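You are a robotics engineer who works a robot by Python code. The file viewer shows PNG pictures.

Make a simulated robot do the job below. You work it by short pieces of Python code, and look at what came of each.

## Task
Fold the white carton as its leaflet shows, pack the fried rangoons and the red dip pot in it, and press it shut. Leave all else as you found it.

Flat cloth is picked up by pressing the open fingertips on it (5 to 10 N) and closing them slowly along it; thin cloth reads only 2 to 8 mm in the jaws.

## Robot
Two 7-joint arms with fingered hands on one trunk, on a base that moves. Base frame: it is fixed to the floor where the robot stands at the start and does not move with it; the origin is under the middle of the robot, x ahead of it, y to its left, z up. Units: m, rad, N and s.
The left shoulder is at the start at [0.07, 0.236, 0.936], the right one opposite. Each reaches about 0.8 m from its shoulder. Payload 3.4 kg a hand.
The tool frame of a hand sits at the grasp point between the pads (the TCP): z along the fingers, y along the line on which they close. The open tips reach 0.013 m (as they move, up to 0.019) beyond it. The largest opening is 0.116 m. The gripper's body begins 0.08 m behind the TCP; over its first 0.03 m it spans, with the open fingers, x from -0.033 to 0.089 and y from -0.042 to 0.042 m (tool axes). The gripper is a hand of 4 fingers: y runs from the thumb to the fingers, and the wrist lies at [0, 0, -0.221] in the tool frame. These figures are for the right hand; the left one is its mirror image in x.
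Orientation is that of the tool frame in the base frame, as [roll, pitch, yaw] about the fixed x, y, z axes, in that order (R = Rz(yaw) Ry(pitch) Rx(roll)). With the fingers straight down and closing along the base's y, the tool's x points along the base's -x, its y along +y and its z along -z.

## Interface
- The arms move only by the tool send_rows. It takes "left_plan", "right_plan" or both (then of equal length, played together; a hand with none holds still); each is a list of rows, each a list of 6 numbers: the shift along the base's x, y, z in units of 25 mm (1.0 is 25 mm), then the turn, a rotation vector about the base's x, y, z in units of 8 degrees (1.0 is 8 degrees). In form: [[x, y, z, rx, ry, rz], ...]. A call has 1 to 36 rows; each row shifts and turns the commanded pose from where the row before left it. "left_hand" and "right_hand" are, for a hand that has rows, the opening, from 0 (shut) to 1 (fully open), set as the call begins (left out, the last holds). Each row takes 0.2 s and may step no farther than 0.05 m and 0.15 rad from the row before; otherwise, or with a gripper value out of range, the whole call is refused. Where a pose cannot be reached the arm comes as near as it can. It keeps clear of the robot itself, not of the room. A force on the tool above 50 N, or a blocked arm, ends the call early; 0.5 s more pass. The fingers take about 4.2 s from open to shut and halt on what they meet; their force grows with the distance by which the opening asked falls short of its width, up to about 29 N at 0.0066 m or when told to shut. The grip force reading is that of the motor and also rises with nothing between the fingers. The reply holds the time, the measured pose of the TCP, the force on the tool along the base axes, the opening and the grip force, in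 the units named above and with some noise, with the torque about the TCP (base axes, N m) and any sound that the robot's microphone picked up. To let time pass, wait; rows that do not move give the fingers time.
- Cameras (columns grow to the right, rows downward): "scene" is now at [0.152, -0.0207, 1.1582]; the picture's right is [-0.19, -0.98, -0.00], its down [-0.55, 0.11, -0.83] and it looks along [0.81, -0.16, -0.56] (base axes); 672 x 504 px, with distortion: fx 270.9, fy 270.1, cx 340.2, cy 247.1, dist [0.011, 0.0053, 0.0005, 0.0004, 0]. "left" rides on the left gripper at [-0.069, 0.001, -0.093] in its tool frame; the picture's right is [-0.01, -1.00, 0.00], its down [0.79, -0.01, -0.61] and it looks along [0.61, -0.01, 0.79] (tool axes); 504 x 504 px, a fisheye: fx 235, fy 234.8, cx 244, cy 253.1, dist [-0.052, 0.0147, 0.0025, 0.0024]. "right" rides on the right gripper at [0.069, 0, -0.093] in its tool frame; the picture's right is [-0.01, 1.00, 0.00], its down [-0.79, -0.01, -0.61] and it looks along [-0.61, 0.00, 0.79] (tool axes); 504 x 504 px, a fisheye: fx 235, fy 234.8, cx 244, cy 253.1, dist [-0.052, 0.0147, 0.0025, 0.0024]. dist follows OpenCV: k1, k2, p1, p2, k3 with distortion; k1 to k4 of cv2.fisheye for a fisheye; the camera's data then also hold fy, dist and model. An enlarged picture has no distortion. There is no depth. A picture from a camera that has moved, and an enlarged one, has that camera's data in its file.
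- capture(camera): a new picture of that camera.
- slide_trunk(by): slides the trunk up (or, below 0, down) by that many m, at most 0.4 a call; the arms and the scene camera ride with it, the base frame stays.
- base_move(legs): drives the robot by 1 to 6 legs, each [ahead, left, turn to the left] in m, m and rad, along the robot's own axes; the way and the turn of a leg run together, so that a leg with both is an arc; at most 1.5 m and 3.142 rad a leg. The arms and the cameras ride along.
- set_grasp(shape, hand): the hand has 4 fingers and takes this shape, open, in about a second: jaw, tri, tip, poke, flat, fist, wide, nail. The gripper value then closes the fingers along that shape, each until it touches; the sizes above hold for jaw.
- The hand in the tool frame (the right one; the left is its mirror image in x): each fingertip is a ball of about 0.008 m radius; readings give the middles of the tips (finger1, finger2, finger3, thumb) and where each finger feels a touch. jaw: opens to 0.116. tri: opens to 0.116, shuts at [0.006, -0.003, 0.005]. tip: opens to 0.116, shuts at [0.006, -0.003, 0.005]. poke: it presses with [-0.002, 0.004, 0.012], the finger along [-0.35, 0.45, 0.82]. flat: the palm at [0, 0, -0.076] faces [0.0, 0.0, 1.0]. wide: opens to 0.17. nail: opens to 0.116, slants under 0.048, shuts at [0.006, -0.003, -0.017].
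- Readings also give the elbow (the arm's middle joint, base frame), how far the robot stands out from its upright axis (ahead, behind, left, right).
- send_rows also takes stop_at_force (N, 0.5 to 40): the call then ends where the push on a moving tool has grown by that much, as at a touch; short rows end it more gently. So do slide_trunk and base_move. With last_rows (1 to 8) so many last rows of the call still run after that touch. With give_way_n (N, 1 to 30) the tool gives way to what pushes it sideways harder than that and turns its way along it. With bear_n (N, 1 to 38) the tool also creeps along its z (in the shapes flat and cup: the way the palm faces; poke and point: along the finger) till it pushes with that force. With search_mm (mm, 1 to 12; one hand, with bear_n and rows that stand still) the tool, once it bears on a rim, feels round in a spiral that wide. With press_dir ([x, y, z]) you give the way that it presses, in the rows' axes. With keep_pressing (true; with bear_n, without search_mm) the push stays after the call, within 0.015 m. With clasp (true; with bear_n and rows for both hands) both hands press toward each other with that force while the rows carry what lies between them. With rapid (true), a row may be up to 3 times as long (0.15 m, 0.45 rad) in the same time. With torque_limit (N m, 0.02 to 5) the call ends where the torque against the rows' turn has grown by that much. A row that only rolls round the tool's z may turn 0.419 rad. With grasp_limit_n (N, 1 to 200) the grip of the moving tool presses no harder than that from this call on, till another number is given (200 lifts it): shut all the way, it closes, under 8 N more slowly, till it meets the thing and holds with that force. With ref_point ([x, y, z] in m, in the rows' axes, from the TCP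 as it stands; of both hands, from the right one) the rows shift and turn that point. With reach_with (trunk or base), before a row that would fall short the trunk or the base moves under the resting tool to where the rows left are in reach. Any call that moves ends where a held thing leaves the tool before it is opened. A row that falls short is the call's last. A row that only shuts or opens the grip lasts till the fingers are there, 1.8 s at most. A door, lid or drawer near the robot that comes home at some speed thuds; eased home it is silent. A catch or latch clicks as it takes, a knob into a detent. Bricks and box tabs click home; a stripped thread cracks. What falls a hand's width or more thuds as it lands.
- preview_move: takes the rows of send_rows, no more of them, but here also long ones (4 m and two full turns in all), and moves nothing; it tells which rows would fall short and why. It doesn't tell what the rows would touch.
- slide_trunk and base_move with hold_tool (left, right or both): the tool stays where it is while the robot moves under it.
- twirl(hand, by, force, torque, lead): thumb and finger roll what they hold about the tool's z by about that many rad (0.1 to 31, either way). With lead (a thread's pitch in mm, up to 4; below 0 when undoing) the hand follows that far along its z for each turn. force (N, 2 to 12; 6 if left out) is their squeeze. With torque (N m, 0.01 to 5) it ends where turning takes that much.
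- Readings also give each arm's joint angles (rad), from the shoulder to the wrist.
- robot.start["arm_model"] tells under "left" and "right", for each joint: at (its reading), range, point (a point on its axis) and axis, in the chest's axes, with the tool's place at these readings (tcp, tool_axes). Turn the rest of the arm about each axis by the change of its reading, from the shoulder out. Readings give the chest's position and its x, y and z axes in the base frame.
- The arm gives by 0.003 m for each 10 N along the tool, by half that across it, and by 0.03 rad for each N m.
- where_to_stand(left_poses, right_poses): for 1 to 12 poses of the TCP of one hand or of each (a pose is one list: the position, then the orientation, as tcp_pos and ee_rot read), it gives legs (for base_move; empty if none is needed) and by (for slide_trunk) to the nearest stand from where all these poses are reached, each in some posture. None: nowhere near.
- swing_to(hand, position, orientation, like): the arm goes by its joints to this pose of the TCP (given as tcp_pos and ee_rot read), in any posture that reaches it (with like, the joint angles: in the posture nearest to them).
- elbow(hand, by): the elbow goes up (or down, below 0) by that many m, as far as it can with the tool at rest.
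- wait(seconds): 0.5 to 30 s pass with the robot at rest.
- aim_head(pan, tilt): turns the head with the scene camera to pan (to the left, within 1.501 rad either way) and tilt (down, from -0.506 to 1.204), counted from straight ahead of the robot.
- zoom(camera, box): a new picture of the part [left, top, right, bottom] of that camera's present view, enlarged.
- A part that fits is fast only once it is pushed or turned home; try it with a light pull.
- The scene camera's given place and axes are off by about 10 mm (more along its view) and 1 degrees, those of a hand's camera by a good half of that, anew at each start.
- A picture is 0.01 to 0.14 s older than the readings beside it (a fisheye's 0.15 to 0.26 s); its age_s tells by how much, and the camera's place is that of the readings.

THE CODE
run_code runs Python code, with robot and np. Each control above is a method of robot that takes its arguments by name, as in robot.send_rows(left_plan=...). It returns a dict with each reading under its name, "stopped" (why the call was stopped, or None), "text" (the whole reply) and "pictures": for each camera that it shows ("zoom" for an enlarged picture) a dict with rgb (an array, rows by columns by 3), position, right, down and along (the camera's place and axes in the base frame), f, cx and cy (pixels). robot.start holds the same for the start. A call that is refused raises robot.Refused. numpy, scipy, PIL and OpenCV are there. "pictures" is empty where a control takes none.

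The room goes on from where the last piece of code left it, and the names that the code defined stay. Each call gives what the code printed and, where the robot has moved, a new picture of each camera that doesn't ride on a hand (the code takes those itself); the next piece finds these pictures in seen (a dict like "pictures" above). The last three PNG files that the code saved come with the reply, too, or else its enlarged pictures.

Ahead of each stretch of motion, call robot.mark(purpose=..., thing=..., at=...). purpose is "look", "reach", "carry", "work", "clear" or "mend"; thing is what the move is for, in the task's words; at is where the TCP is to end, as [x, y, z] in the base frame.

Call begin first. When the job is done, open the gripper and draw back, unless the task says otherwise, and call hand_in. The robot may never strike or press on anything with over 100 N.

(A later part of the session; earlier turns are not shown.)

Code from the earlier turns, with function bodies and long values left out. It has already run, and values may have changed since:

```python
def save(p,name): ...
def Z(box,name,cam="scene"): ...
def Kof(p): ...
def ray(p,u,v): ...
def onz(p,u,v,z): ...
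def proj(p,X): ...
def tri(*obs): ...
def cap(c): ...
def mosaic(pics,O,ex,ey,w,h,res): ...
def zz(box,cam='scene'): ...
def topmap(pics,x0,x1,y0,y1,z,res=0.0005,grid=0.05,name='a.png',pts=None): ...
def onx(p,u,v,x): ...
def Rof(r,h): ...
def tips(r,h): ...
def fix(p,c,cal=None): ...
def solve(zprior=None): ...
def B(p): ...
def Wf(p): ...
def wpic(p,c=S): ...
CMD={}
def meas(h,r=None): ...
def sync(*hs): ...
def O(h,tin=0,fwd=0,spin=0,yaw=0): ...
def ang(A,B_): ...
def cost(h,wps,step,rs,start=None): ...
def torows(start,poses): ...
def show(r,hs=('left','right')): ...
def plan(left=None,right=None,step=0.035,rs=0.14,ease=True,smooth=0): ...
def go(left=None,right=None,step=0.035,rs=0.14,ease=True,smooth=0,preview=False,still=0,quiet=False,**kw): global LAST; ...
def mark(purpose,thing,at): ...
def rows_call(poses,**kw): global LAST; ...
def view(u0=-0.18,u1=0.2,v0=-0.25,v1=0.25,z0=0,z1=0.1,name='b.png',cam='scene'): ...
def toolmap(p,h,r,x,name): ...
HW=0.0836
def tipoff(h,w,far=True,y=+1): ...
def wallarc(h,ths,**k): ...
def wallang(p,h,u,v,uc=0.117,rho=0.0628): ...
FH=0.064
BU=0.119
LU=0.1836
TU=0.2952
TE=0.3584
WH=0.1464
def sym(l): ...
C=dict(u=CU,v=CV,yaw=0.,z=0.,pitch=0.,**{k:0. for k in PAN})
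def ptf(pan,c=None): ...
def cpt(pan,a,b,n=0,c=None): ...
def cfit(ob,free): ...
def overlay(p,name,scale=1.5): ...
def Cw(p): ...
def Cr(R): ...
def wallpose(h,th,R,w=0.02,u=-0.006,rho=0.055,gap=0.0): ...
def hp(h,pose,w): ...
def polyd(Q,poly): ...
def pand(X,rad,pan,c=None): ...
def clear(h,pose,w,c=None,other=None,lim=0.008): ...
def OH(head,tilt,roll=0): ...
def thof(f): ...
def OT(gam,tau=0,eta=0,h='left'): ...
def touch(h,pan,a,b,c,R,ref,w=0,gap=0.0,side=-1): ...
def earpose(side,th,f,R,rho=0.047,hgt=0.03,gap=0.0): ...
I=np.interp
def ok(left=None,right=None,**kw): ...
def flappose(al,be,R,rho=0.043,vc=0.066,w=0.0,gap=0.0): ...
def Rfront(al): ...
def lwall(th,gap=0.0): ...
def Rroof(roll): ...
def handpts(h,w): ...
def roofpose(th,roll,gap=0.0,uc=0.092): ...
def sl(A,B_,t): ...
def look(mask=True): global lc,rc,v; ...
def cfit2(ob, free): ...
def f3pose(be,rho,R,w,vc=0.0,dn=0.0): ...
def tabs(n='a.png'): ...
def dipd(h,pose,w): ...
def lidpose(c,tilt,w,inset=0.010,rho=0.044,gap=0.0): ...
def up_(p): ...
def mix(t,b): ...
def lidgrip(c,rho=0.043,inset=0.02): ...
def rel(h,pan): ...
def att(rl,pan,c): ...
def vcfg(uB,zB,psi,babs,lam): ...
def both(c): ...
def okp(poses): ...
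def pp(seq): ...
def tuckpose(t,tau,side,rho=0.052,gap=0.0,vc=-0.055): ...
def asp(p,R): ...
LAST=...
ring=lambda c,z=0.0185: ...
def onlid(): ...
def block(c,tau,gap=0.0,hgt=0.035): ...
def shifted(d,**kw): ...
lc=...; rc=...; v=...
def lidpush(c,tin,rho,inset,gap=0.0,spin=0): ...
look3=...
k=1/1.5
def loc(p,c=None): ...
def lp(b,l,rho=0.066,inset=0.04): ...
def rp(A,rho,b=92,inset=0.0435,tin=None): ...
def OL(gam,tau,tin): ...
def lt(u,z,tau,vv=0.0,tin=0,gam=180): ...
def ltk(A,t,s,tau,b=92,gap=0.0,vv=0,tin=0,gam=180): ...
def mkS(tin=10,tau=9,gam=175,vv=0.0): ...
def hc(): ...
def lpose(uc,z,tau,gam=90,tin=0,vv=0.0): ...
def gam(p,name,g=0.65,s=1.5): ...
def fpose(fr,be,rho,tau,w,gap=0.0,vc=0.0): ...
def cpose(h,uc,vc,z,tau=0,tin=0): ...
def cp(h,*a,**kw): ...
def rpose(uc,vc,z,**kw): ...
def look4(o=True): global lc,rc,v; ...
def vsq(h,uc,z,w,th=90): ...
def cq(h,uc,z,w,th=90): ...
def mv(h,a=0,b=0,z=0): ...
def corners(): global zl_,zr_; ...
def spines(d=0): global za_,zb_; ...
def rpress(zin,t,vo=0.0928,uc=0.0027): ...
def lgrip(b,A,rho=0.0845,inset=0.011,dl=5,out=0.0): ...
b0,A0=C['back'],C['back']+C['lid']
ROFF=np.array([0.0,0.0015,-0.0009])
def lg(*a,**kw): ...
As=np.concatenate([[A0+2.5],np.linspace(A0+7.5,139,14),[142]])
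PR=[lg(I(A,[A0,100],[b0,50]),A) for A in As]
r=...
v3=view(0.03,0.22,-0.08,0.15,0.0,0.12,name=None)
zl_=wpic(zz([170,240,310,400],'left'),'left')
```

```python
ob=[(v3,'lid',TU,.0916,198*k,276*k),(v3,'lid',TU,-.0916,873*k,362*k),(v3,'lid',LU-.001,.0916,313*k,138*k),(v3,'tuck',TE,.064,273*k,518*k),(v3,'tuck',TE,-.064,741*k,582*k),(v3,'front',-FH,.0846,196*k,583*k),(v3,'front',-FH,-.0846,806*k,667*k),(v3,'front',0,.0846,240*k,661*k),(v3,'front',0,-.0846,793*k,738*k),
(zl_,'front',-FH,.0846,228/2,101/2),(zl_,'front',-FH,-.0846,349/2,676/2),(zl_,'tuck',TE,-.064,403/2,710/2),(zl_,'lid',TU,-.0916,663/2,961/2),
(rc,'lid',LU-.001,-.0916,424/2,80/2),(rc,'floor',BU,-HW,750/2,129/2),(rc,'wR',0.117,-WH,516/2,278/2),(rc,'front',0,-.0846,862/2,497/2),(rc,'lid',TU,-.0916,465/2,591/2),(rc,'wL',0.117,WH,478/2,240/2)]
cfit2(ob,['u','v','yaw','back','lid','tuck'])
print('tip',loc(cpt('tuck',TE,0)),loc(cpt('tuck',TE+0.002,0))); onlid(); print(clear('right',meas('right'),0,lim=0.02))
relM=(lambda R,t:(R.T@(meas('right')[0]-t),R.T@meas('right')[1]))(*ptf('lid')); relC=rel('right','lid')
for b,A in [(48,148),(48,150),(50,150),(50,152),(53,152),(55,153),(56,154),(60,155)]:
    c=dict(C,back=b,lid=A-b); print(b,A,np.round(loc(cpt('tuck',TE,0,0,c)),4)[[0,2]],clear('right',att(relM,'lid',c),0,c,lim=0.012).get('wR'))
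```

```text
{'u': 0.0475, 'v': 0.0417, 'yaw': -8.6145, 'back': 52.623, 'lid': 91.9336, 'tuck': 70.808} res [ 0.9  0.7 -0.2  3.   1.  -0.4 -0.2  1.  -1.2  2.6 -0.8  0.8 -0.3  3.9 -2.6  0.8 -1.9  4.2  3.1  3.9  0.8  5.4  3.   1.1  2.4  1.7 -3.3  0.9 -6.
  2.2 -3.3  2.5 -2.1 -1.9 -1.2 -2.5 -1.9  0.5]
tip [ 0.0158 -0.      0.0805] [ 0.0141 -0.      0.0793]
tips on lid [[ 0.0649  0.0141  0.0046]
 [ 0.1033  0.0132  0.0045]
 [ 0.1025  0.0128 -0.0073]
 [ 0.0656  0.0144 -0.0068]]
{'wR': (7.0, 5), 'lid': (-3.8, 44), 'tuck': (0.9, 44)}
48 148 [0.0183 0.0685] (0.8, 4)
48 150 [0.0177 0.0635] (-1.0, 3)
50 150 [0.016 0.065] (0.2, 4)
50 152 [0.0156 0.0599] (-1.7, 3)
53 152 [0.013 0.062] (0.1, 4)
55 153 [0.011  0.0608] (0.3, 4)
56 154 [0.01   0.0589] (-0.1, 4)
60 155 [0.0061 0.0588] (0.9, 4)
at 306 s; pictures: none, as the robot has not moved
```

```python
def ltop(b,A,rho,gap=0.0,vv=0.003,tau=0):
    c=dict(C,back=b,lid=A-b); return touch('left','lid',LU+rho,vv,c,OL(90,tau,0),[0,0.0075,0.005],w=0,gap=gap)
Rs_=[(52.4,146),(52,148.5),(52.8,151),(54.5,153),(56,154.5)]
PR=[att(relC,'lid',dict(C,back=b,lid=A-b)) for b,A in Rs_]
LO2=CMD['left'][0]-meas('left')[0]
def lo(P): return P[0]+LO2,P[1]
Lw=[lpose(0.075,0.122,0,vv=0.12),lpose(0.113,0.115,0,vv=0.05),lo(ltop(56,154.5,0.05,0.012)),lo(ltop(56,154.5,0.05,0.003))]
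PL,n=plan(Lw,None,0.02,0.1,True,1); PL=[CMD['left']]*2+PL['left']; PR+=[PR[-1]]*(len(PL)-len(PR))
for i,a in enumerate(PL):
    b,A=Rs_[min(i,4)]; print(clear('left',a,0,dict(C,back=b,lid=A-b),other=(PR[i],0),lim=0.015),end=' ')
if okp({'left':PL,'right':PR}):
    mark('work','tuck flap of the carton lid',PR[-1][0])
    r=rows_call({'left':PL,'right':PR}); C.update(back=56,lid=98.5)
look3()
```

```text
{} {} {'lid': (10.2, 66)} {'lid': (7.5, 44)} {'lid': (9.0, 44)} {'lid': (12.4, 44)} {'lid': (14.7, 44)} {} {} {} {'lid': (14.4, 44)} {'lid': (9.9, 0)} {'lid': (2.4, 0)} every row is in reach
t 309.5 stop: None
  left p [0.1678 0.0259 0.0928] err [-0.0004 -0.0012  0.001 ] 0.006 F [ 0.2 -0.1 -0.5] w 0.0003 g 2.9 q [ 1.14  0.31 -1.32  1.62 -1.98  1.69  1.09]
  right p [ 0.1142 -0.0513  0.0919] err [-0.0012 -0.0008  0.    ] 0.009 F [0.1 1.4 1.6] w 0.0 g 15.2 q [ 0.52  1.03 -1.24  1.78 -0.21  0.71 -1.7 ]
    right_touch [[0.0176, 0.0003, 0.0037], [-0.0187, 0.0021, 0.0037], [-0.0169, -0.0001, 0.0054], [0.0179, -0.0002, 0.0049]]
    left joints allow a turn about the tool's z of [4.014, -2.094]
    right joints allow a turn about the tool's z of [5.411, -1.92]
at 310 s; pictures: scene, b.png, a.png, c.png
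```

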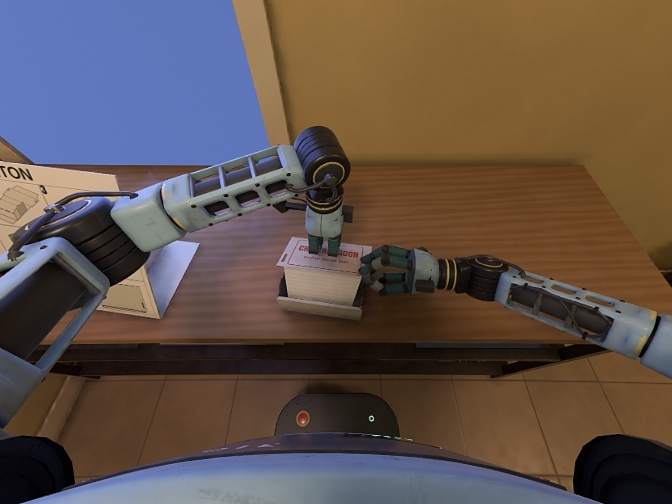

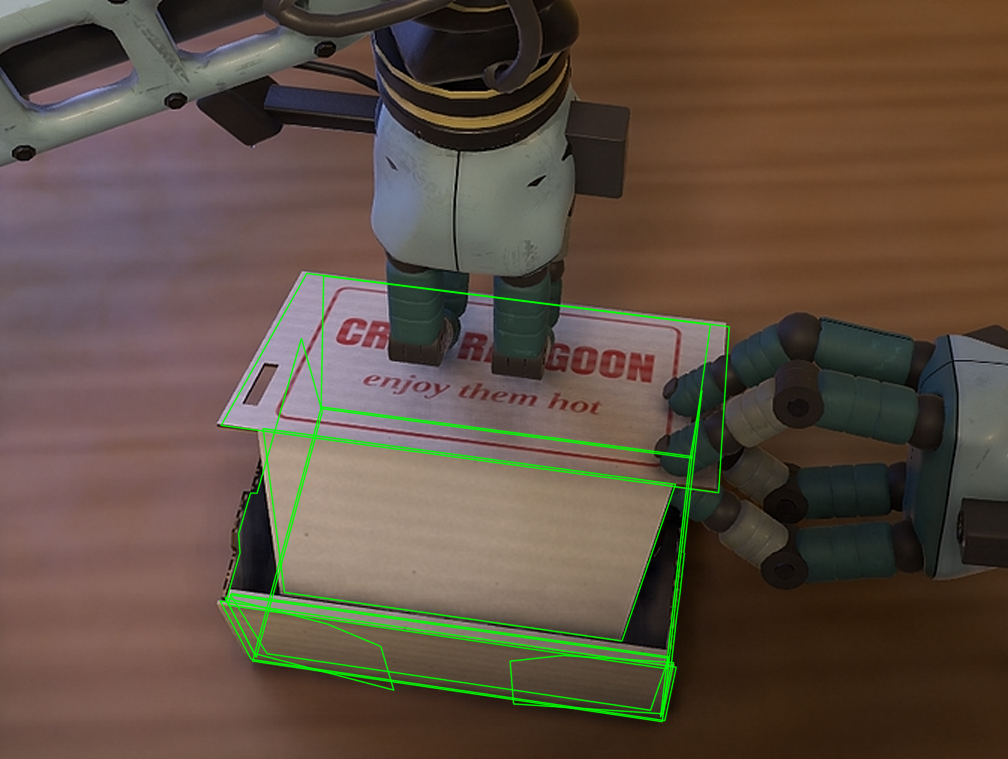

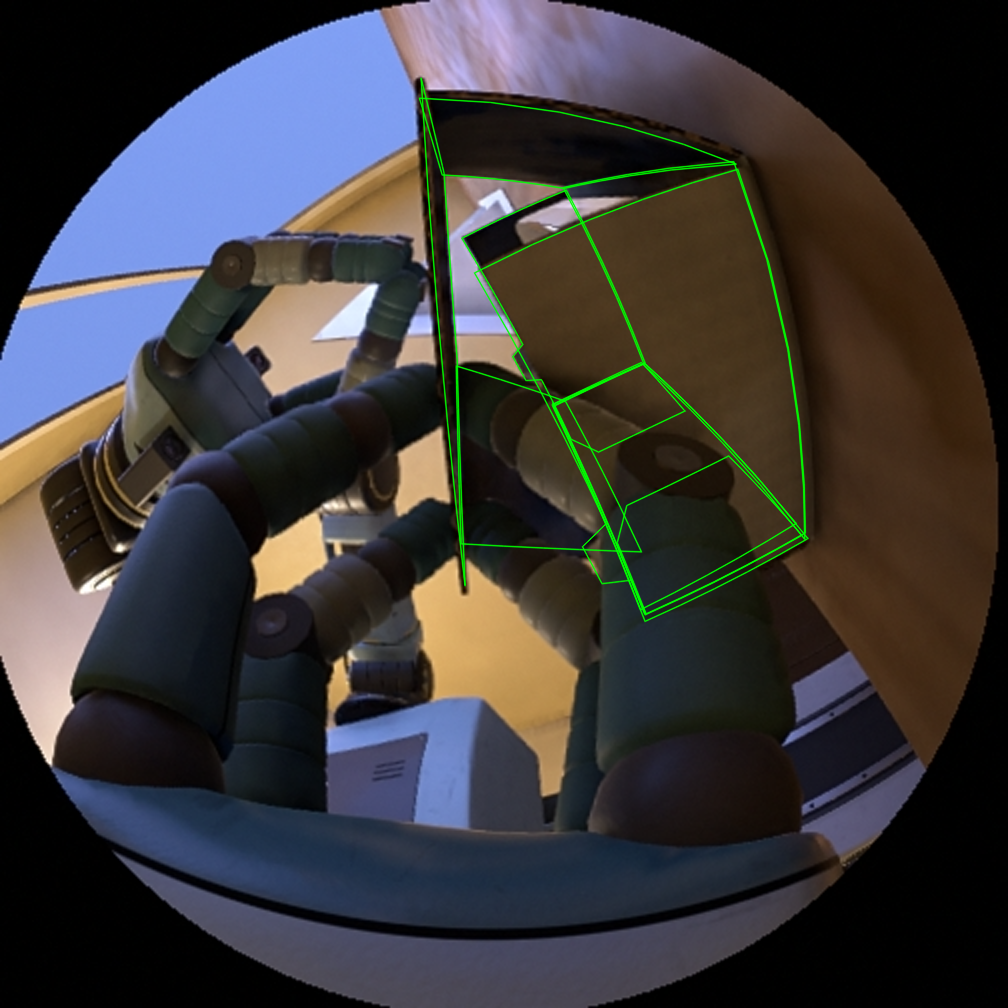

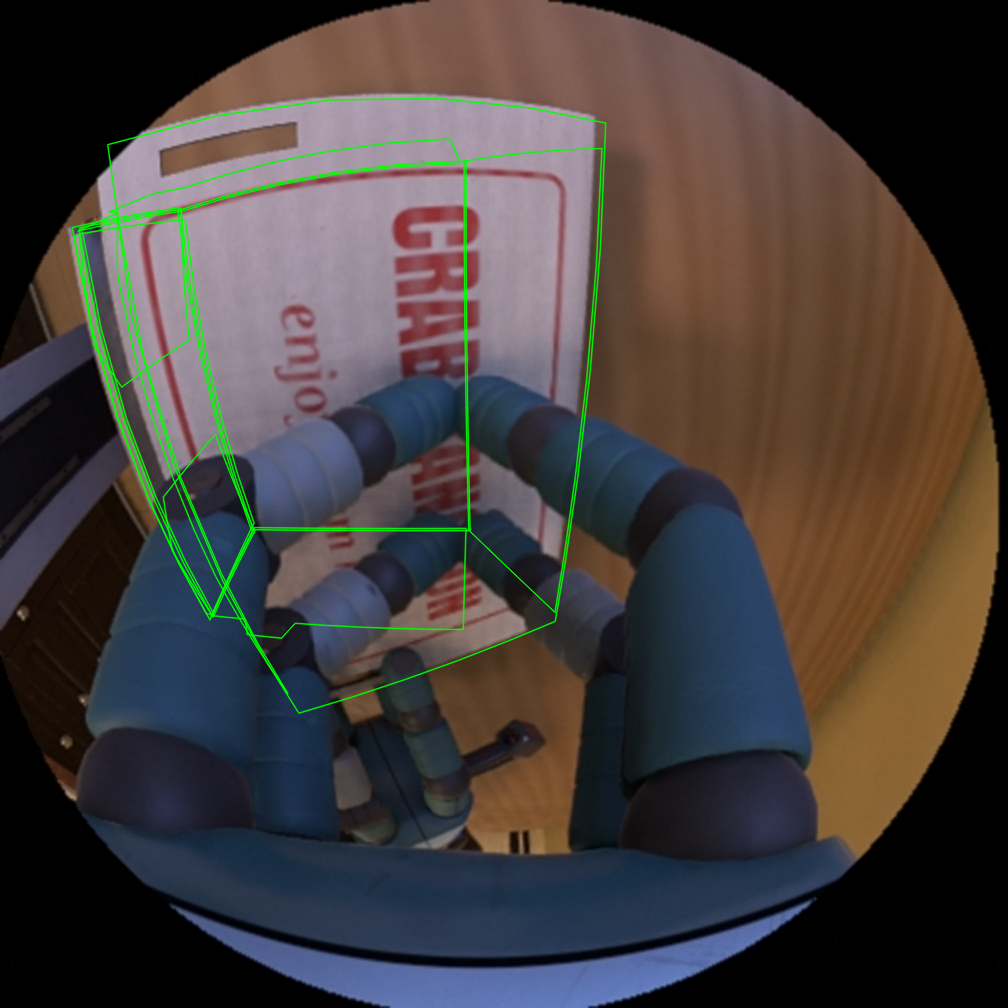

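```python
v3=view(0.03,0.11,-0.05,0.135,0.04,0.08,name=None); gam(v3,'b.png',0.8)
zr_=wpic(zz([180,95,280,195],'right'),'right'); gam(zr_,'a.png',0.6,2)
print(clear('left',meas('left'),0))
```

```text
{'lid': (3.2, 44)}
at 310 s; pictures: b.png, a.png
```

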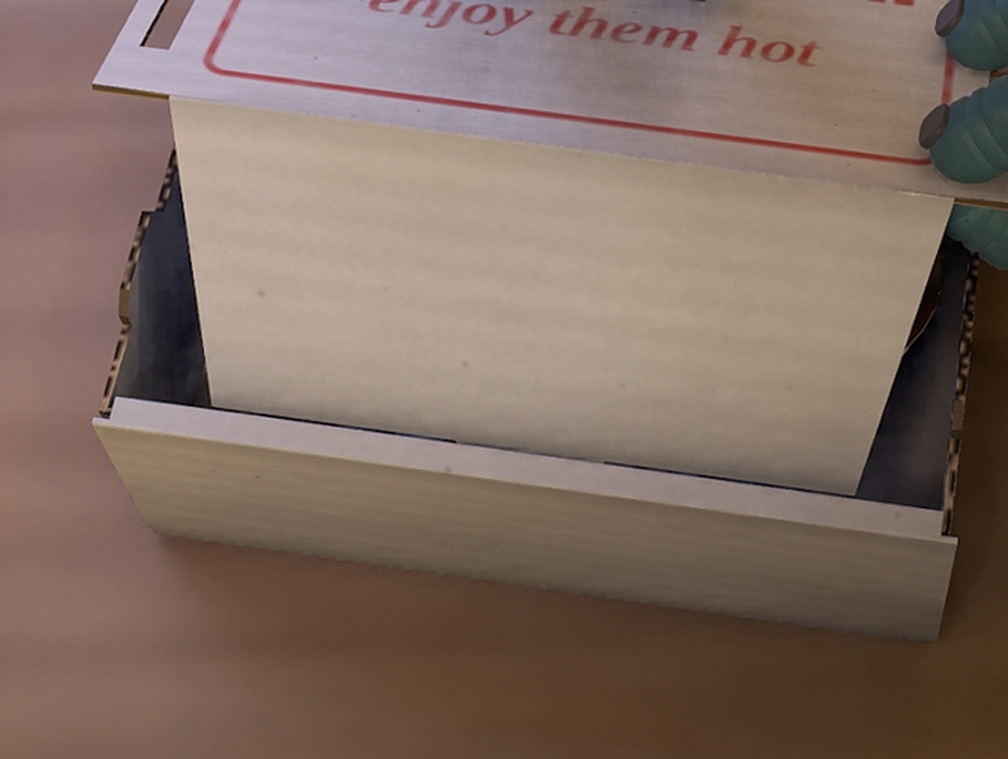

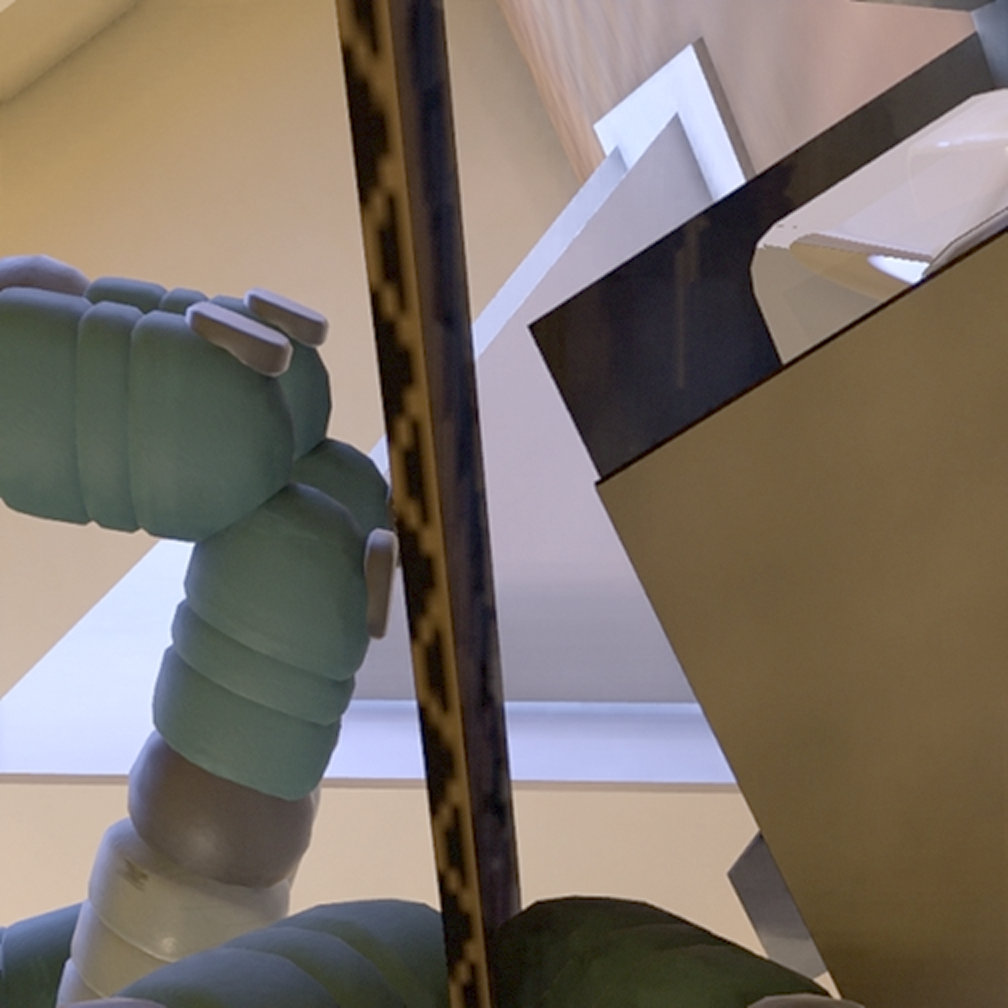

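```python
nl=-ptf('lid')[0][:,2]; du=ptf('floor')[0][:,0]; dv=ptf('floor')[0][:,1]; print(nl)
pL=(CMD['left'][0]-0.0032*nl,CMD['left'][1])
mark('work','carton lid',pL[0])
r=go([pL],step=0.002,ease=False,quiet=True)
PR=[(CMD['right'][0]-a*dv*1e-3+n_*nl*1e-3,CMD['right'][1]) for a,n_ in [(0,1),(1.5,3),(5,4.5),(12,4.5),(22,4),(32,3),(36,3)]]
mark('clear','carton lid',PR[-1][0])
r=rows_call({'right':PR},right_hand=0.0125/0.116)
look3()
```

```text
[ 0.4257 -0.0645  0.9026]
t 312.9 stop: None
  left p [0.1672 0.0267 0.0899] err [ 0.0003 -0.0006  0.001 ] 0.005 F [ 0.1 -0.1  1.1] w 0.0005 g 3.3 q [ 1.14  0.31 -1.33  1.62 -1.98  1.69  1.09]
  right p [ 0.11   -0.088   0.0954] err [-0.0014 -0.0018  0.0008] 0.008 F [-0.3 -0.5 -0.8] w 0.0125 g 0.1 q [ 0.49  1.12 -1.2   1.78 -0.18  0.8  -1.72]
    right joints allow a turn about the tool's z of [5.236, -1.92]
at 313 s; pictures: scene, b.png, a.png, c.png
```

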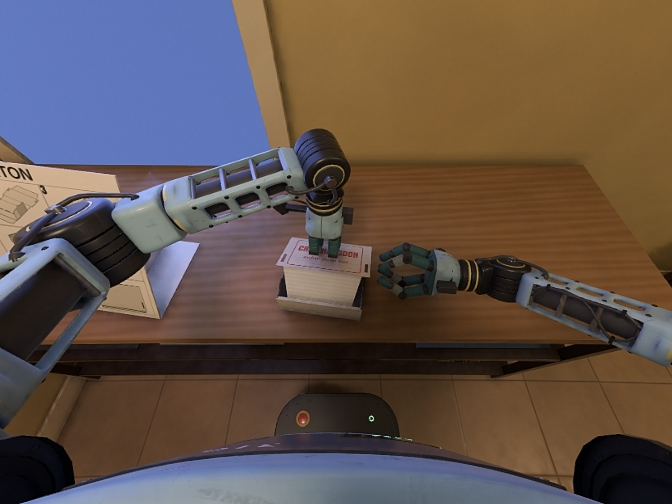

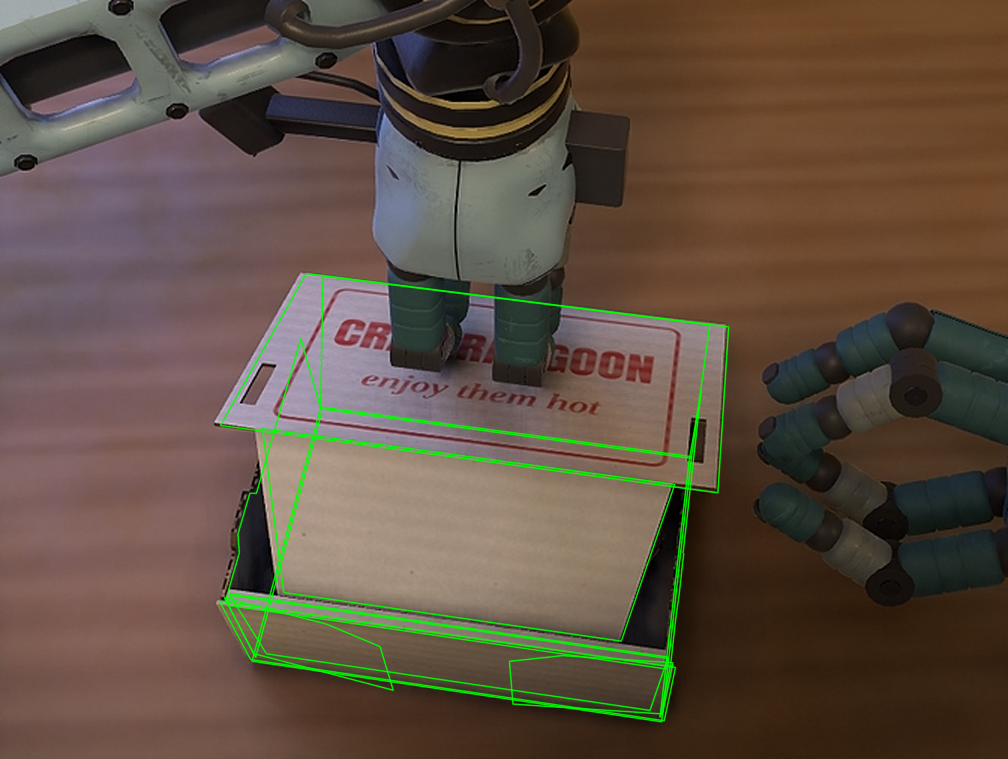

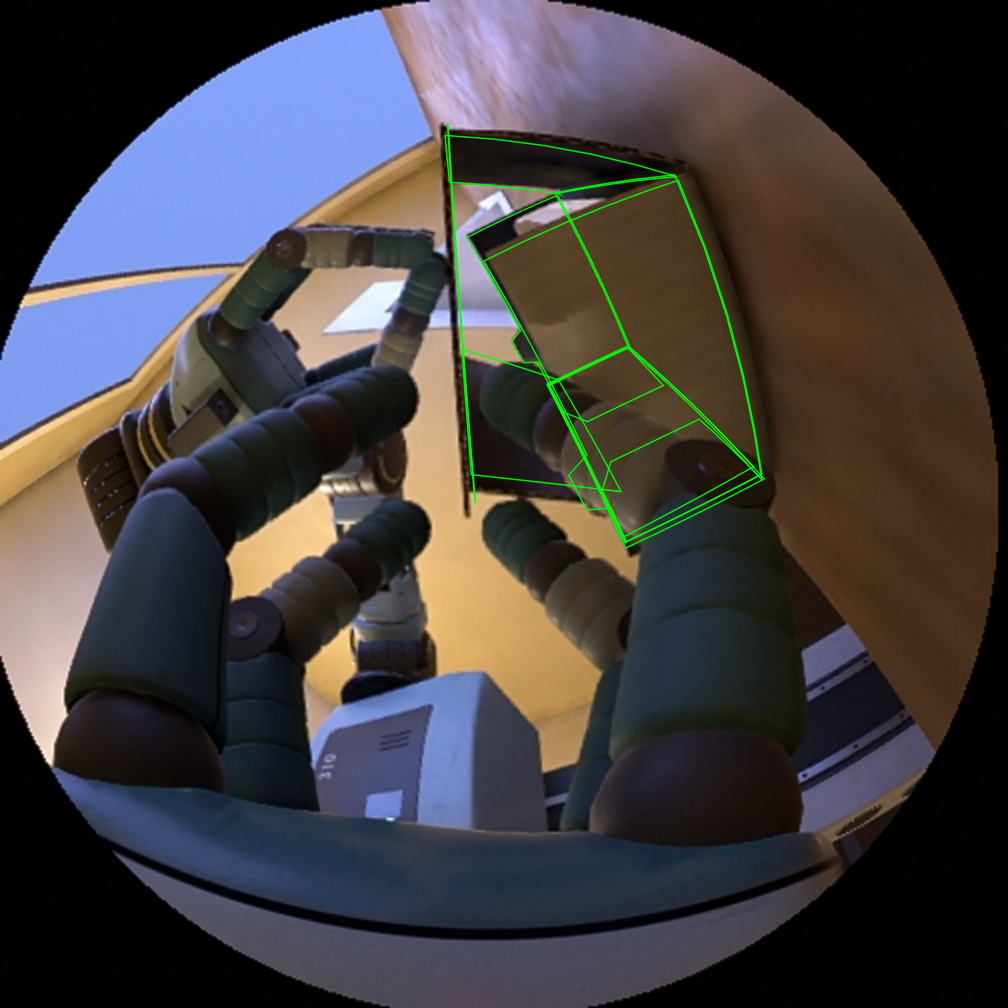

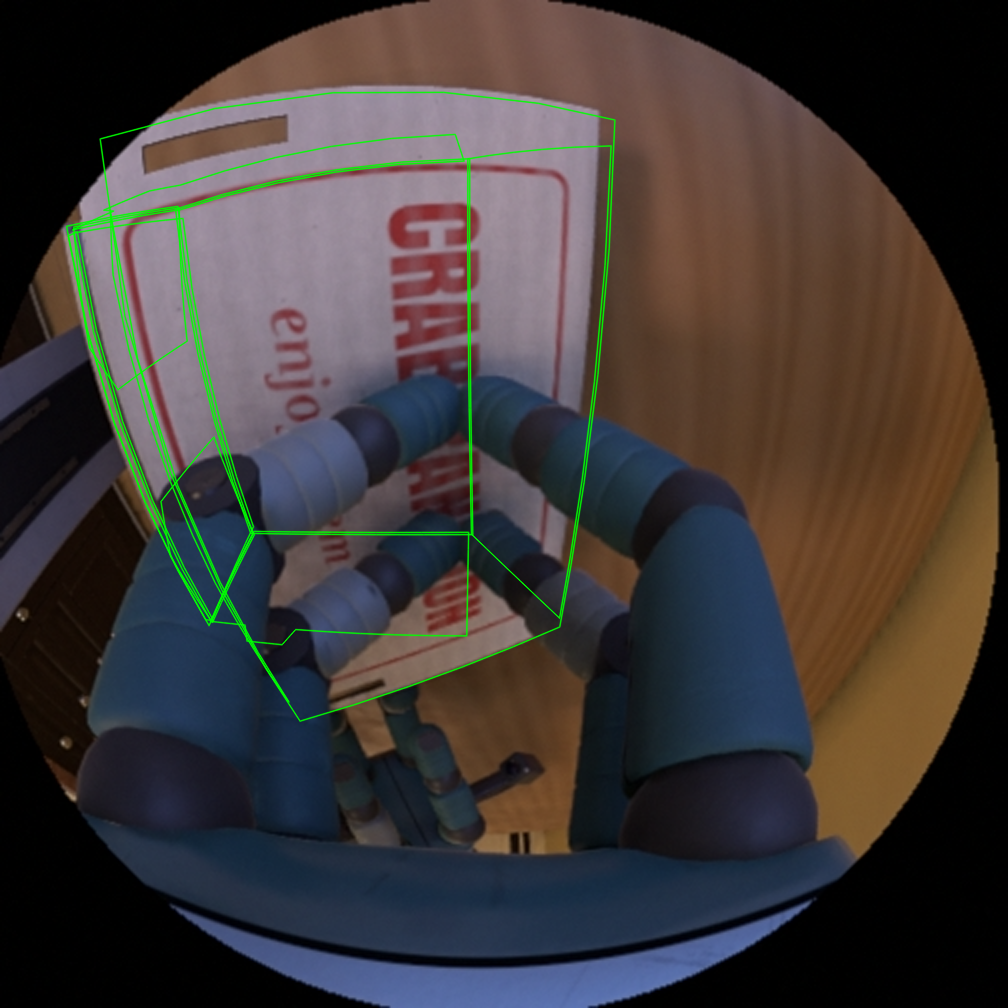

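```python
ob=[(v,'lid',TU,.0916,215*k,425*k),(v,'lid',TU,-.0916,717*k,492*k),(v,'lid',LU-.001,.0916,301*k,274*k),(v,'lid',LU-.001,-.0916,727*k,326*k),(v,'front',-FH,.0846,217*k,601*k),(v,'front',-FH,-.0846,674*k,666*k),(v,'front',0,-.0846,663*k,719*k),
(rc,'lid',LU-.001,-.0916,443/2,124/2),(rc,'floor',BU,-HW,687/2,166/2),(rc,'lid',TU,-.0916,467/2,516/2),(lc,'lid',LU-.001,.0916,598/2,110/2)]
cfit2(ob,['u','v','yaw','back','lid'])
b1,A1=C['back'],C['back']+C['lid']
Rl_,tl=ptf('lid'); TLd=(Wf(tips(LAST,'left'))-tl)@Rl_-[LU,0,0]; print(TLd)
ball=TLd[:2].mean(0); P0=CMD['left']; w0=Wf(tips(LAST,'left'))[:2].mean(0)
def ldrive(b,A):
    c=dict(C,back=b,lid=A-b); return P0[0]+cpt('lid',LU+ball[0]-0.008*np.radians(A-A1),ball[1],ball[2],c)-w0,P0[1]
KD=[(b1+1,158.5),(66,163.5),(76,167.5),(85,171),(89,172.5)]
Lw=[ldrive(*a) for a in KD]; print([np.round(loc(p),4) for p,_ in Lw])
if ok(Lw+[ldrive(90,180)],None,step=0.005):
    mark('work','carton lid',Lw[-1][0])
    r=go(Lw,step=0.004,stop_at_force=10); C.update(back=89,lid=83.5,tuck=95)
look3()
```

```text
{'u': 0.0477, 'v': 0.0414, 'yaw': -8.2576, 'back': 59.374, 'lid': 94.5268} res [ 0.4  0.8  0.4 -0.5  0.1  0.7 -0.4  0.3  1.1  1.5  1.   0.5  0.8  0.7 -1.   5.  -6.5  2.4 -0.4 -3.1  3.2  1.5]
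[[ 0.0478  0.0216 -0.0095]
 [ 0.0471 -0.0164 -0.0098]
 [ 0.0364 -0.016  -0.0148]
 [ 0.0356  0.0208 -0.0148]]
[array([0.1173, 0.0031, 0.0861]), array([0.1101, 0.0031, 0.0852]), array([0.0986, 0.0031, 0.0858]), array([0.088 , 0.0031, 0.0847]), array([0.0833, 0.0031, 0.0838])]
10 every row is in reach
t 315.5 stop: None
  left p [0.1324 0.0326 0.084 ] err [0.0018 0.0001 0.0002] 0.006 F [-0.1 -0.7  0.8] w 0.0002 g 2.7 q [ 1.1   0.38 -1.34  1.79 -2.    1.7   1.18]
  right p [ 0.1099 -0.0878  0.0953] err [-0.0015 -0.0015  0.0007] 0.008 F [-0.4 -0.3  0.3] w 0.0125 g 0.1 q [ 0.49  1.12 -1.2   1.78 -0.18  0.8  -1.72]
    left joints allow a turn about the tool's z of [4.189, -2.094]
at 316 s; pictures: scene, b.png, a.png, c.png
```

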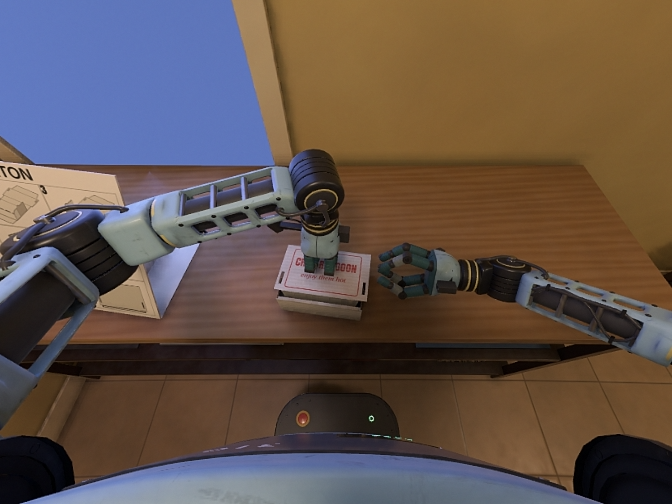

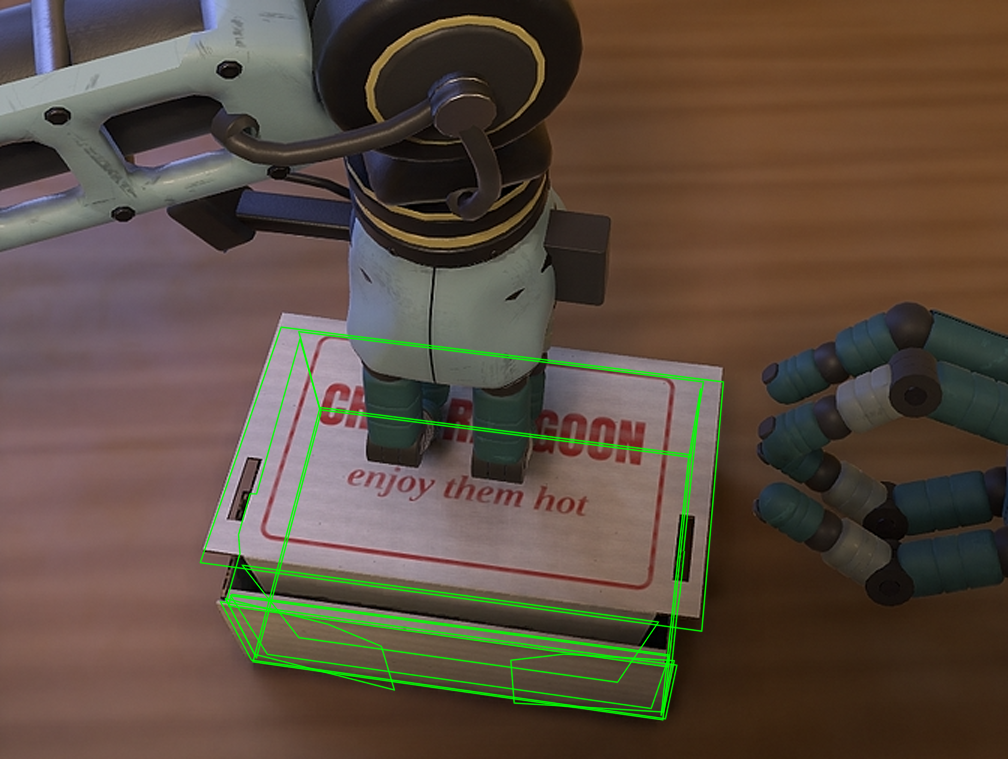

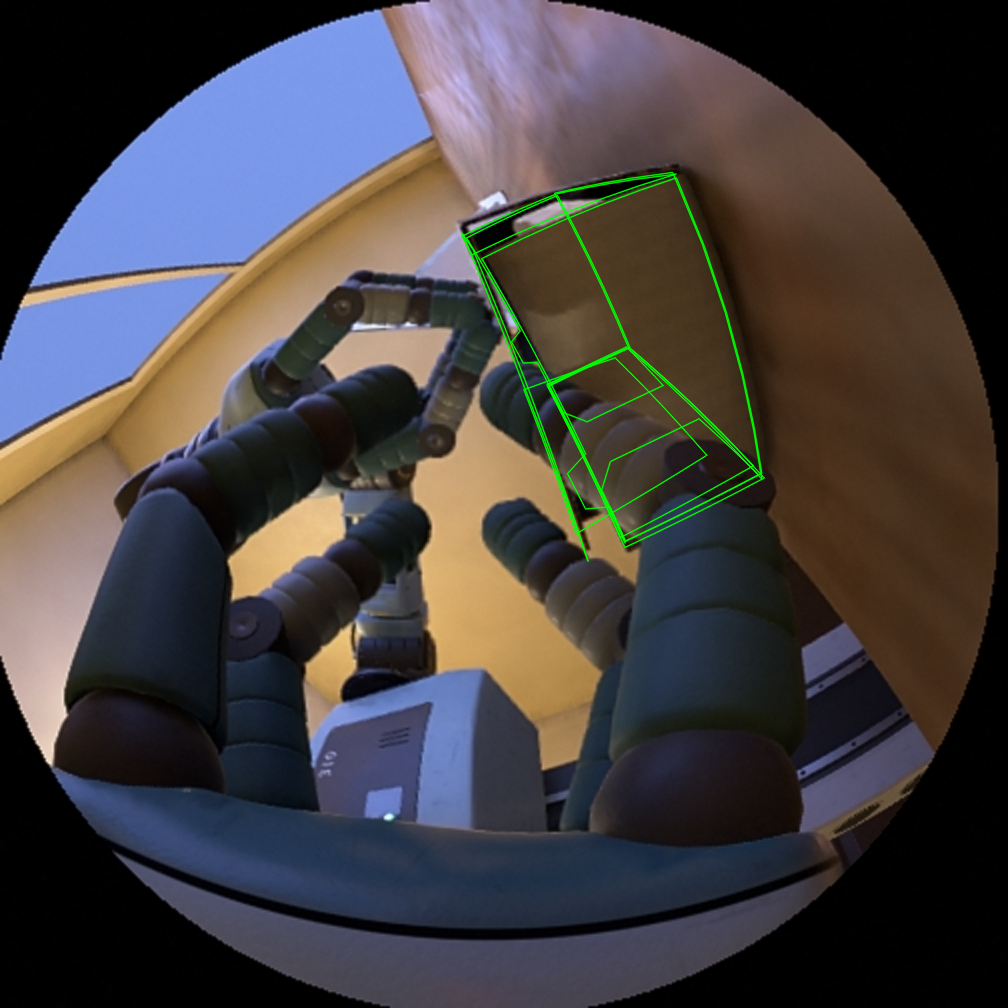

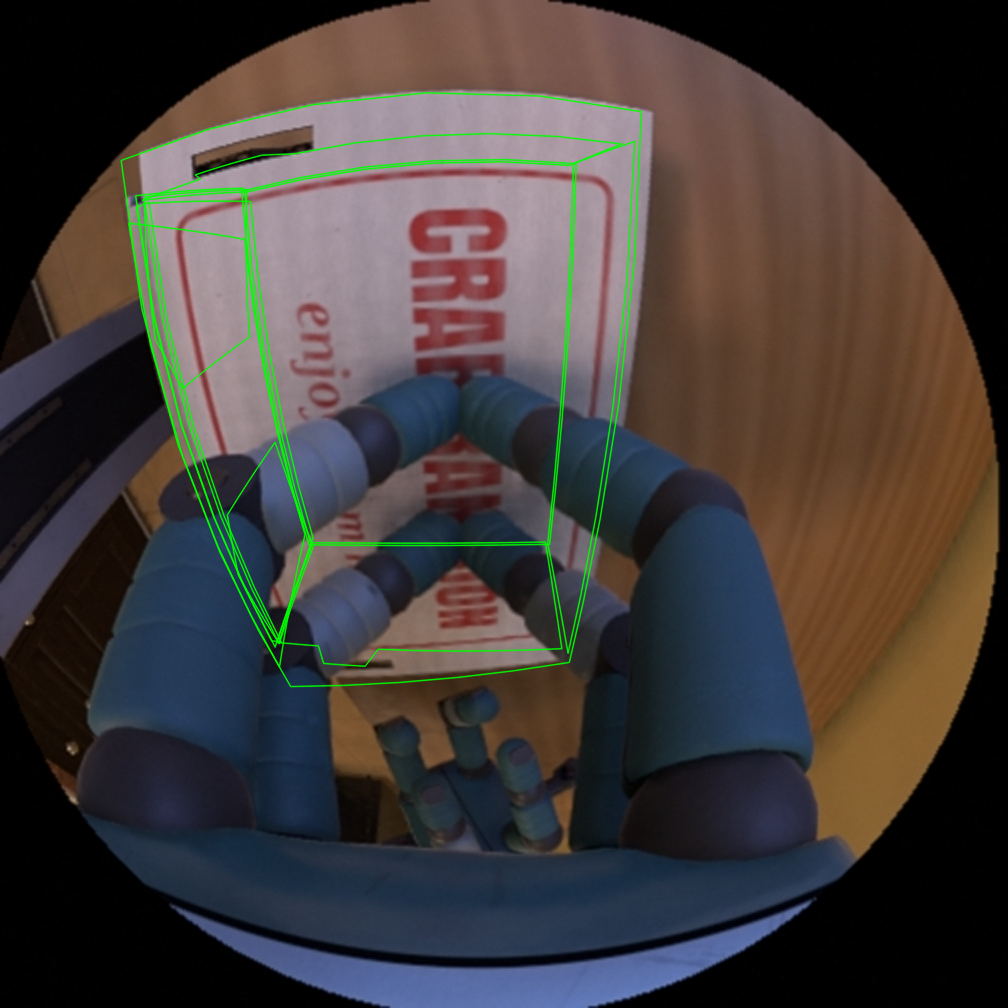

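```python
ob=[(v,'lid',TU,.0916,205*k,550*k),(v,'lid',TU,-.0916,702*k,618*k),(v,'lid',LU-.001,.0916,282*k,313*k),(v,'lid',LU-.001,-.0916,722*k,367*k),(v,'front',-FH,.0846,217*k,601*k),(v,'front',-FH,-.0846,675*k,666*k),(v,'front',0,-.0846,664*k,719*k),
(rc,'lid',LU-.001,-.0916,459/2,221/2),(rc,'lid',TU,-.0916,585/2,548/2),(lc,'lid',LU-.001,.0916,652/2,113/2),(lc,'lid',TU,.0916,139/2,152/2)]
cfit2(ob,['u','v','yaw','back','lid'])
def slots():
    global zl_,zr_,v3
    zl_=wpic(zz([55,40,185,130],'left'),'left'); gam(zl_,'c.png',0.6,2)
    v3=view(0.03,0.11,-0.06,0.14,0.04,0.08,name=None); gam(v3,'b.png',0.7)
    zr_=view(0.035,0.095,-0.06,-0.02,0.055,0.08,name=None); gam(zr_,'a.png',0.6)
slots()
```

```text
{'u': 0.0478, 'v': 0.0413, 'yaw': -7.8363, 'back': 84.2676, 'lid': 89.2503} res [-1.   1.2 -0.1 -1.3 -0.7  1.8 -0.2  0.1  1.2  2.3  0.7 -0.9  0.5 -0.5 -0.3  4.4  0.  -0.1  5.1 -1.   0.1  0.2]
at 316 s; pictures: c.png, b.png, a.png
```

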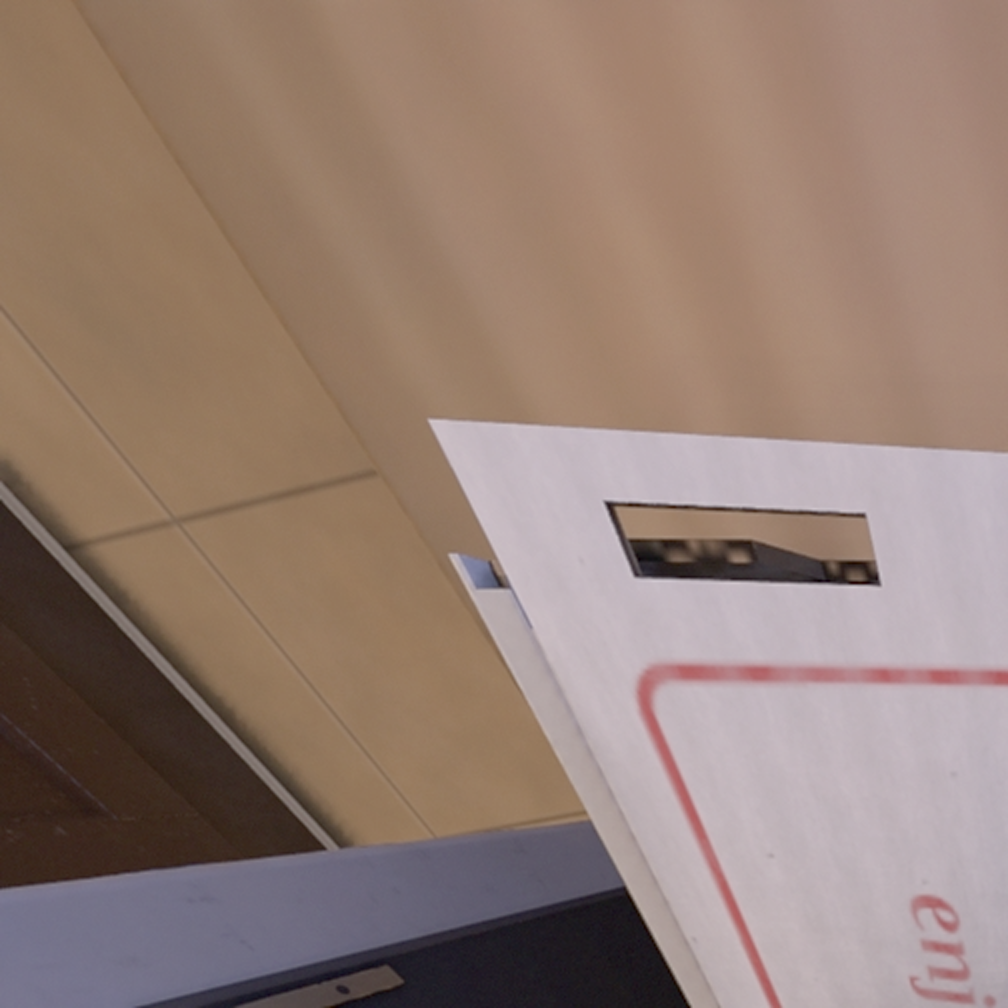

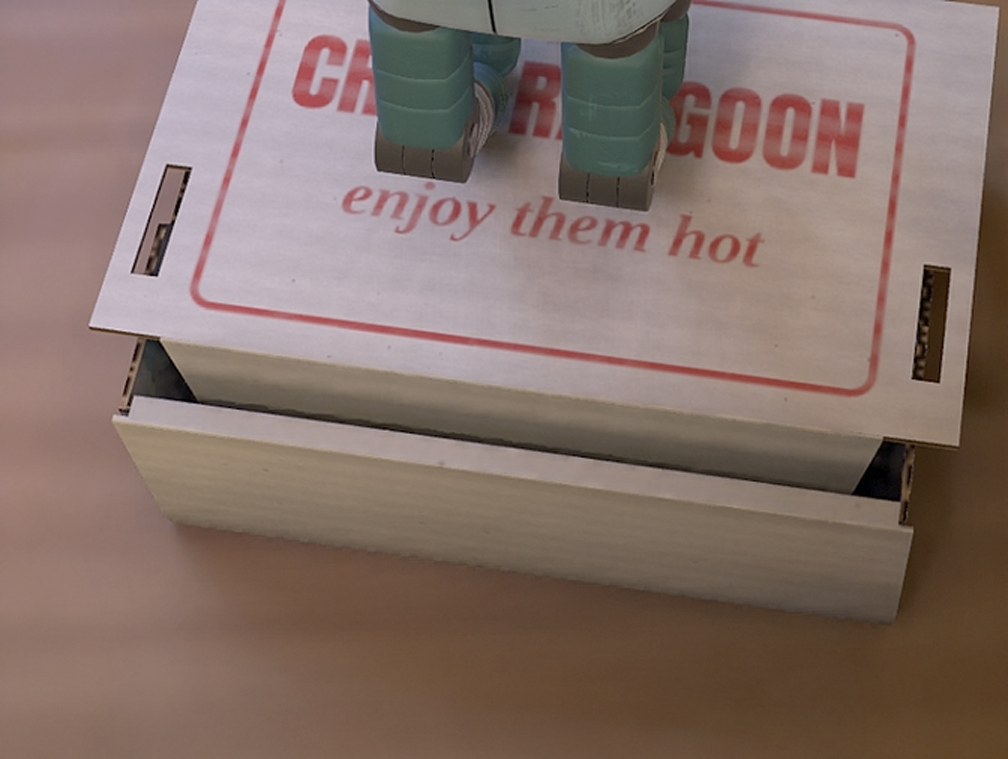

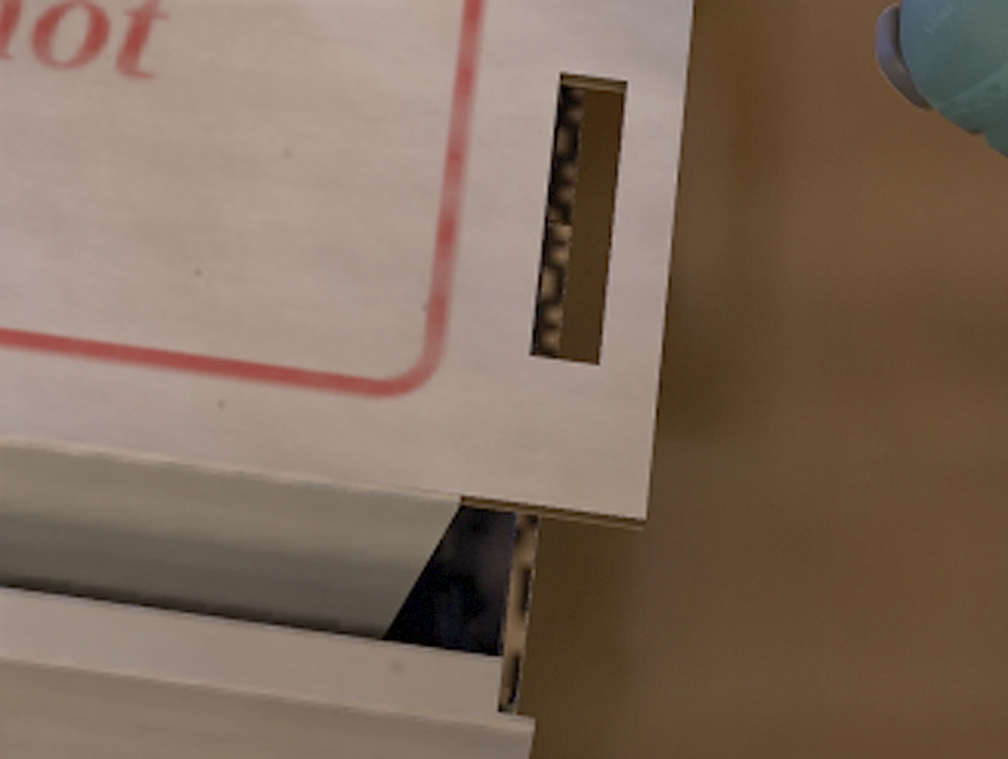

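```python
du=ptf('floor')[0][:,0]; dv=ptf('floor')[0][:,1]
Lw=[mv('left',-0.004,0,-0.0012),mv('left',-0.0075,0,-0.0022),mv('left',-0.0085,0,-0.0045)]
mark('work','carton lid',Lw[-1][0])
r=go(Lw,step=0.002,ease=False,stop_at_force=12); C.update(back=90,lid=89,tuck=90)
slots(); rc=wpic(cap('right'),'right'); gam(rc,'a.png',0.6,2)
```

```text
t 317.3 stop: None
  left p [0.1233 0.0346 0.0806] err [0.0012 0.0009 0.0013] 0.005 F [-0.5  1.1  4.6] w 0.0006 g 3.0 q [ 1.09  0.39 -1.35  1.82 -2.01  1.7   1.2 ]
  right p [ 0.1098 -0.0878  0.0953] err [-0.0016 -0.0015  0.0007] 0.008 F [-0.6 -0.2 -0.1] w 0.0125 g 0.0 q [ 0.49  1.12 -1.2   1.78 -0.18  0.8  -1.72]
    left joints allow a turn about the tool's z of [4.189, -1.92]
at 317 s; pictures: scene, c.png, b.png, a.png
```

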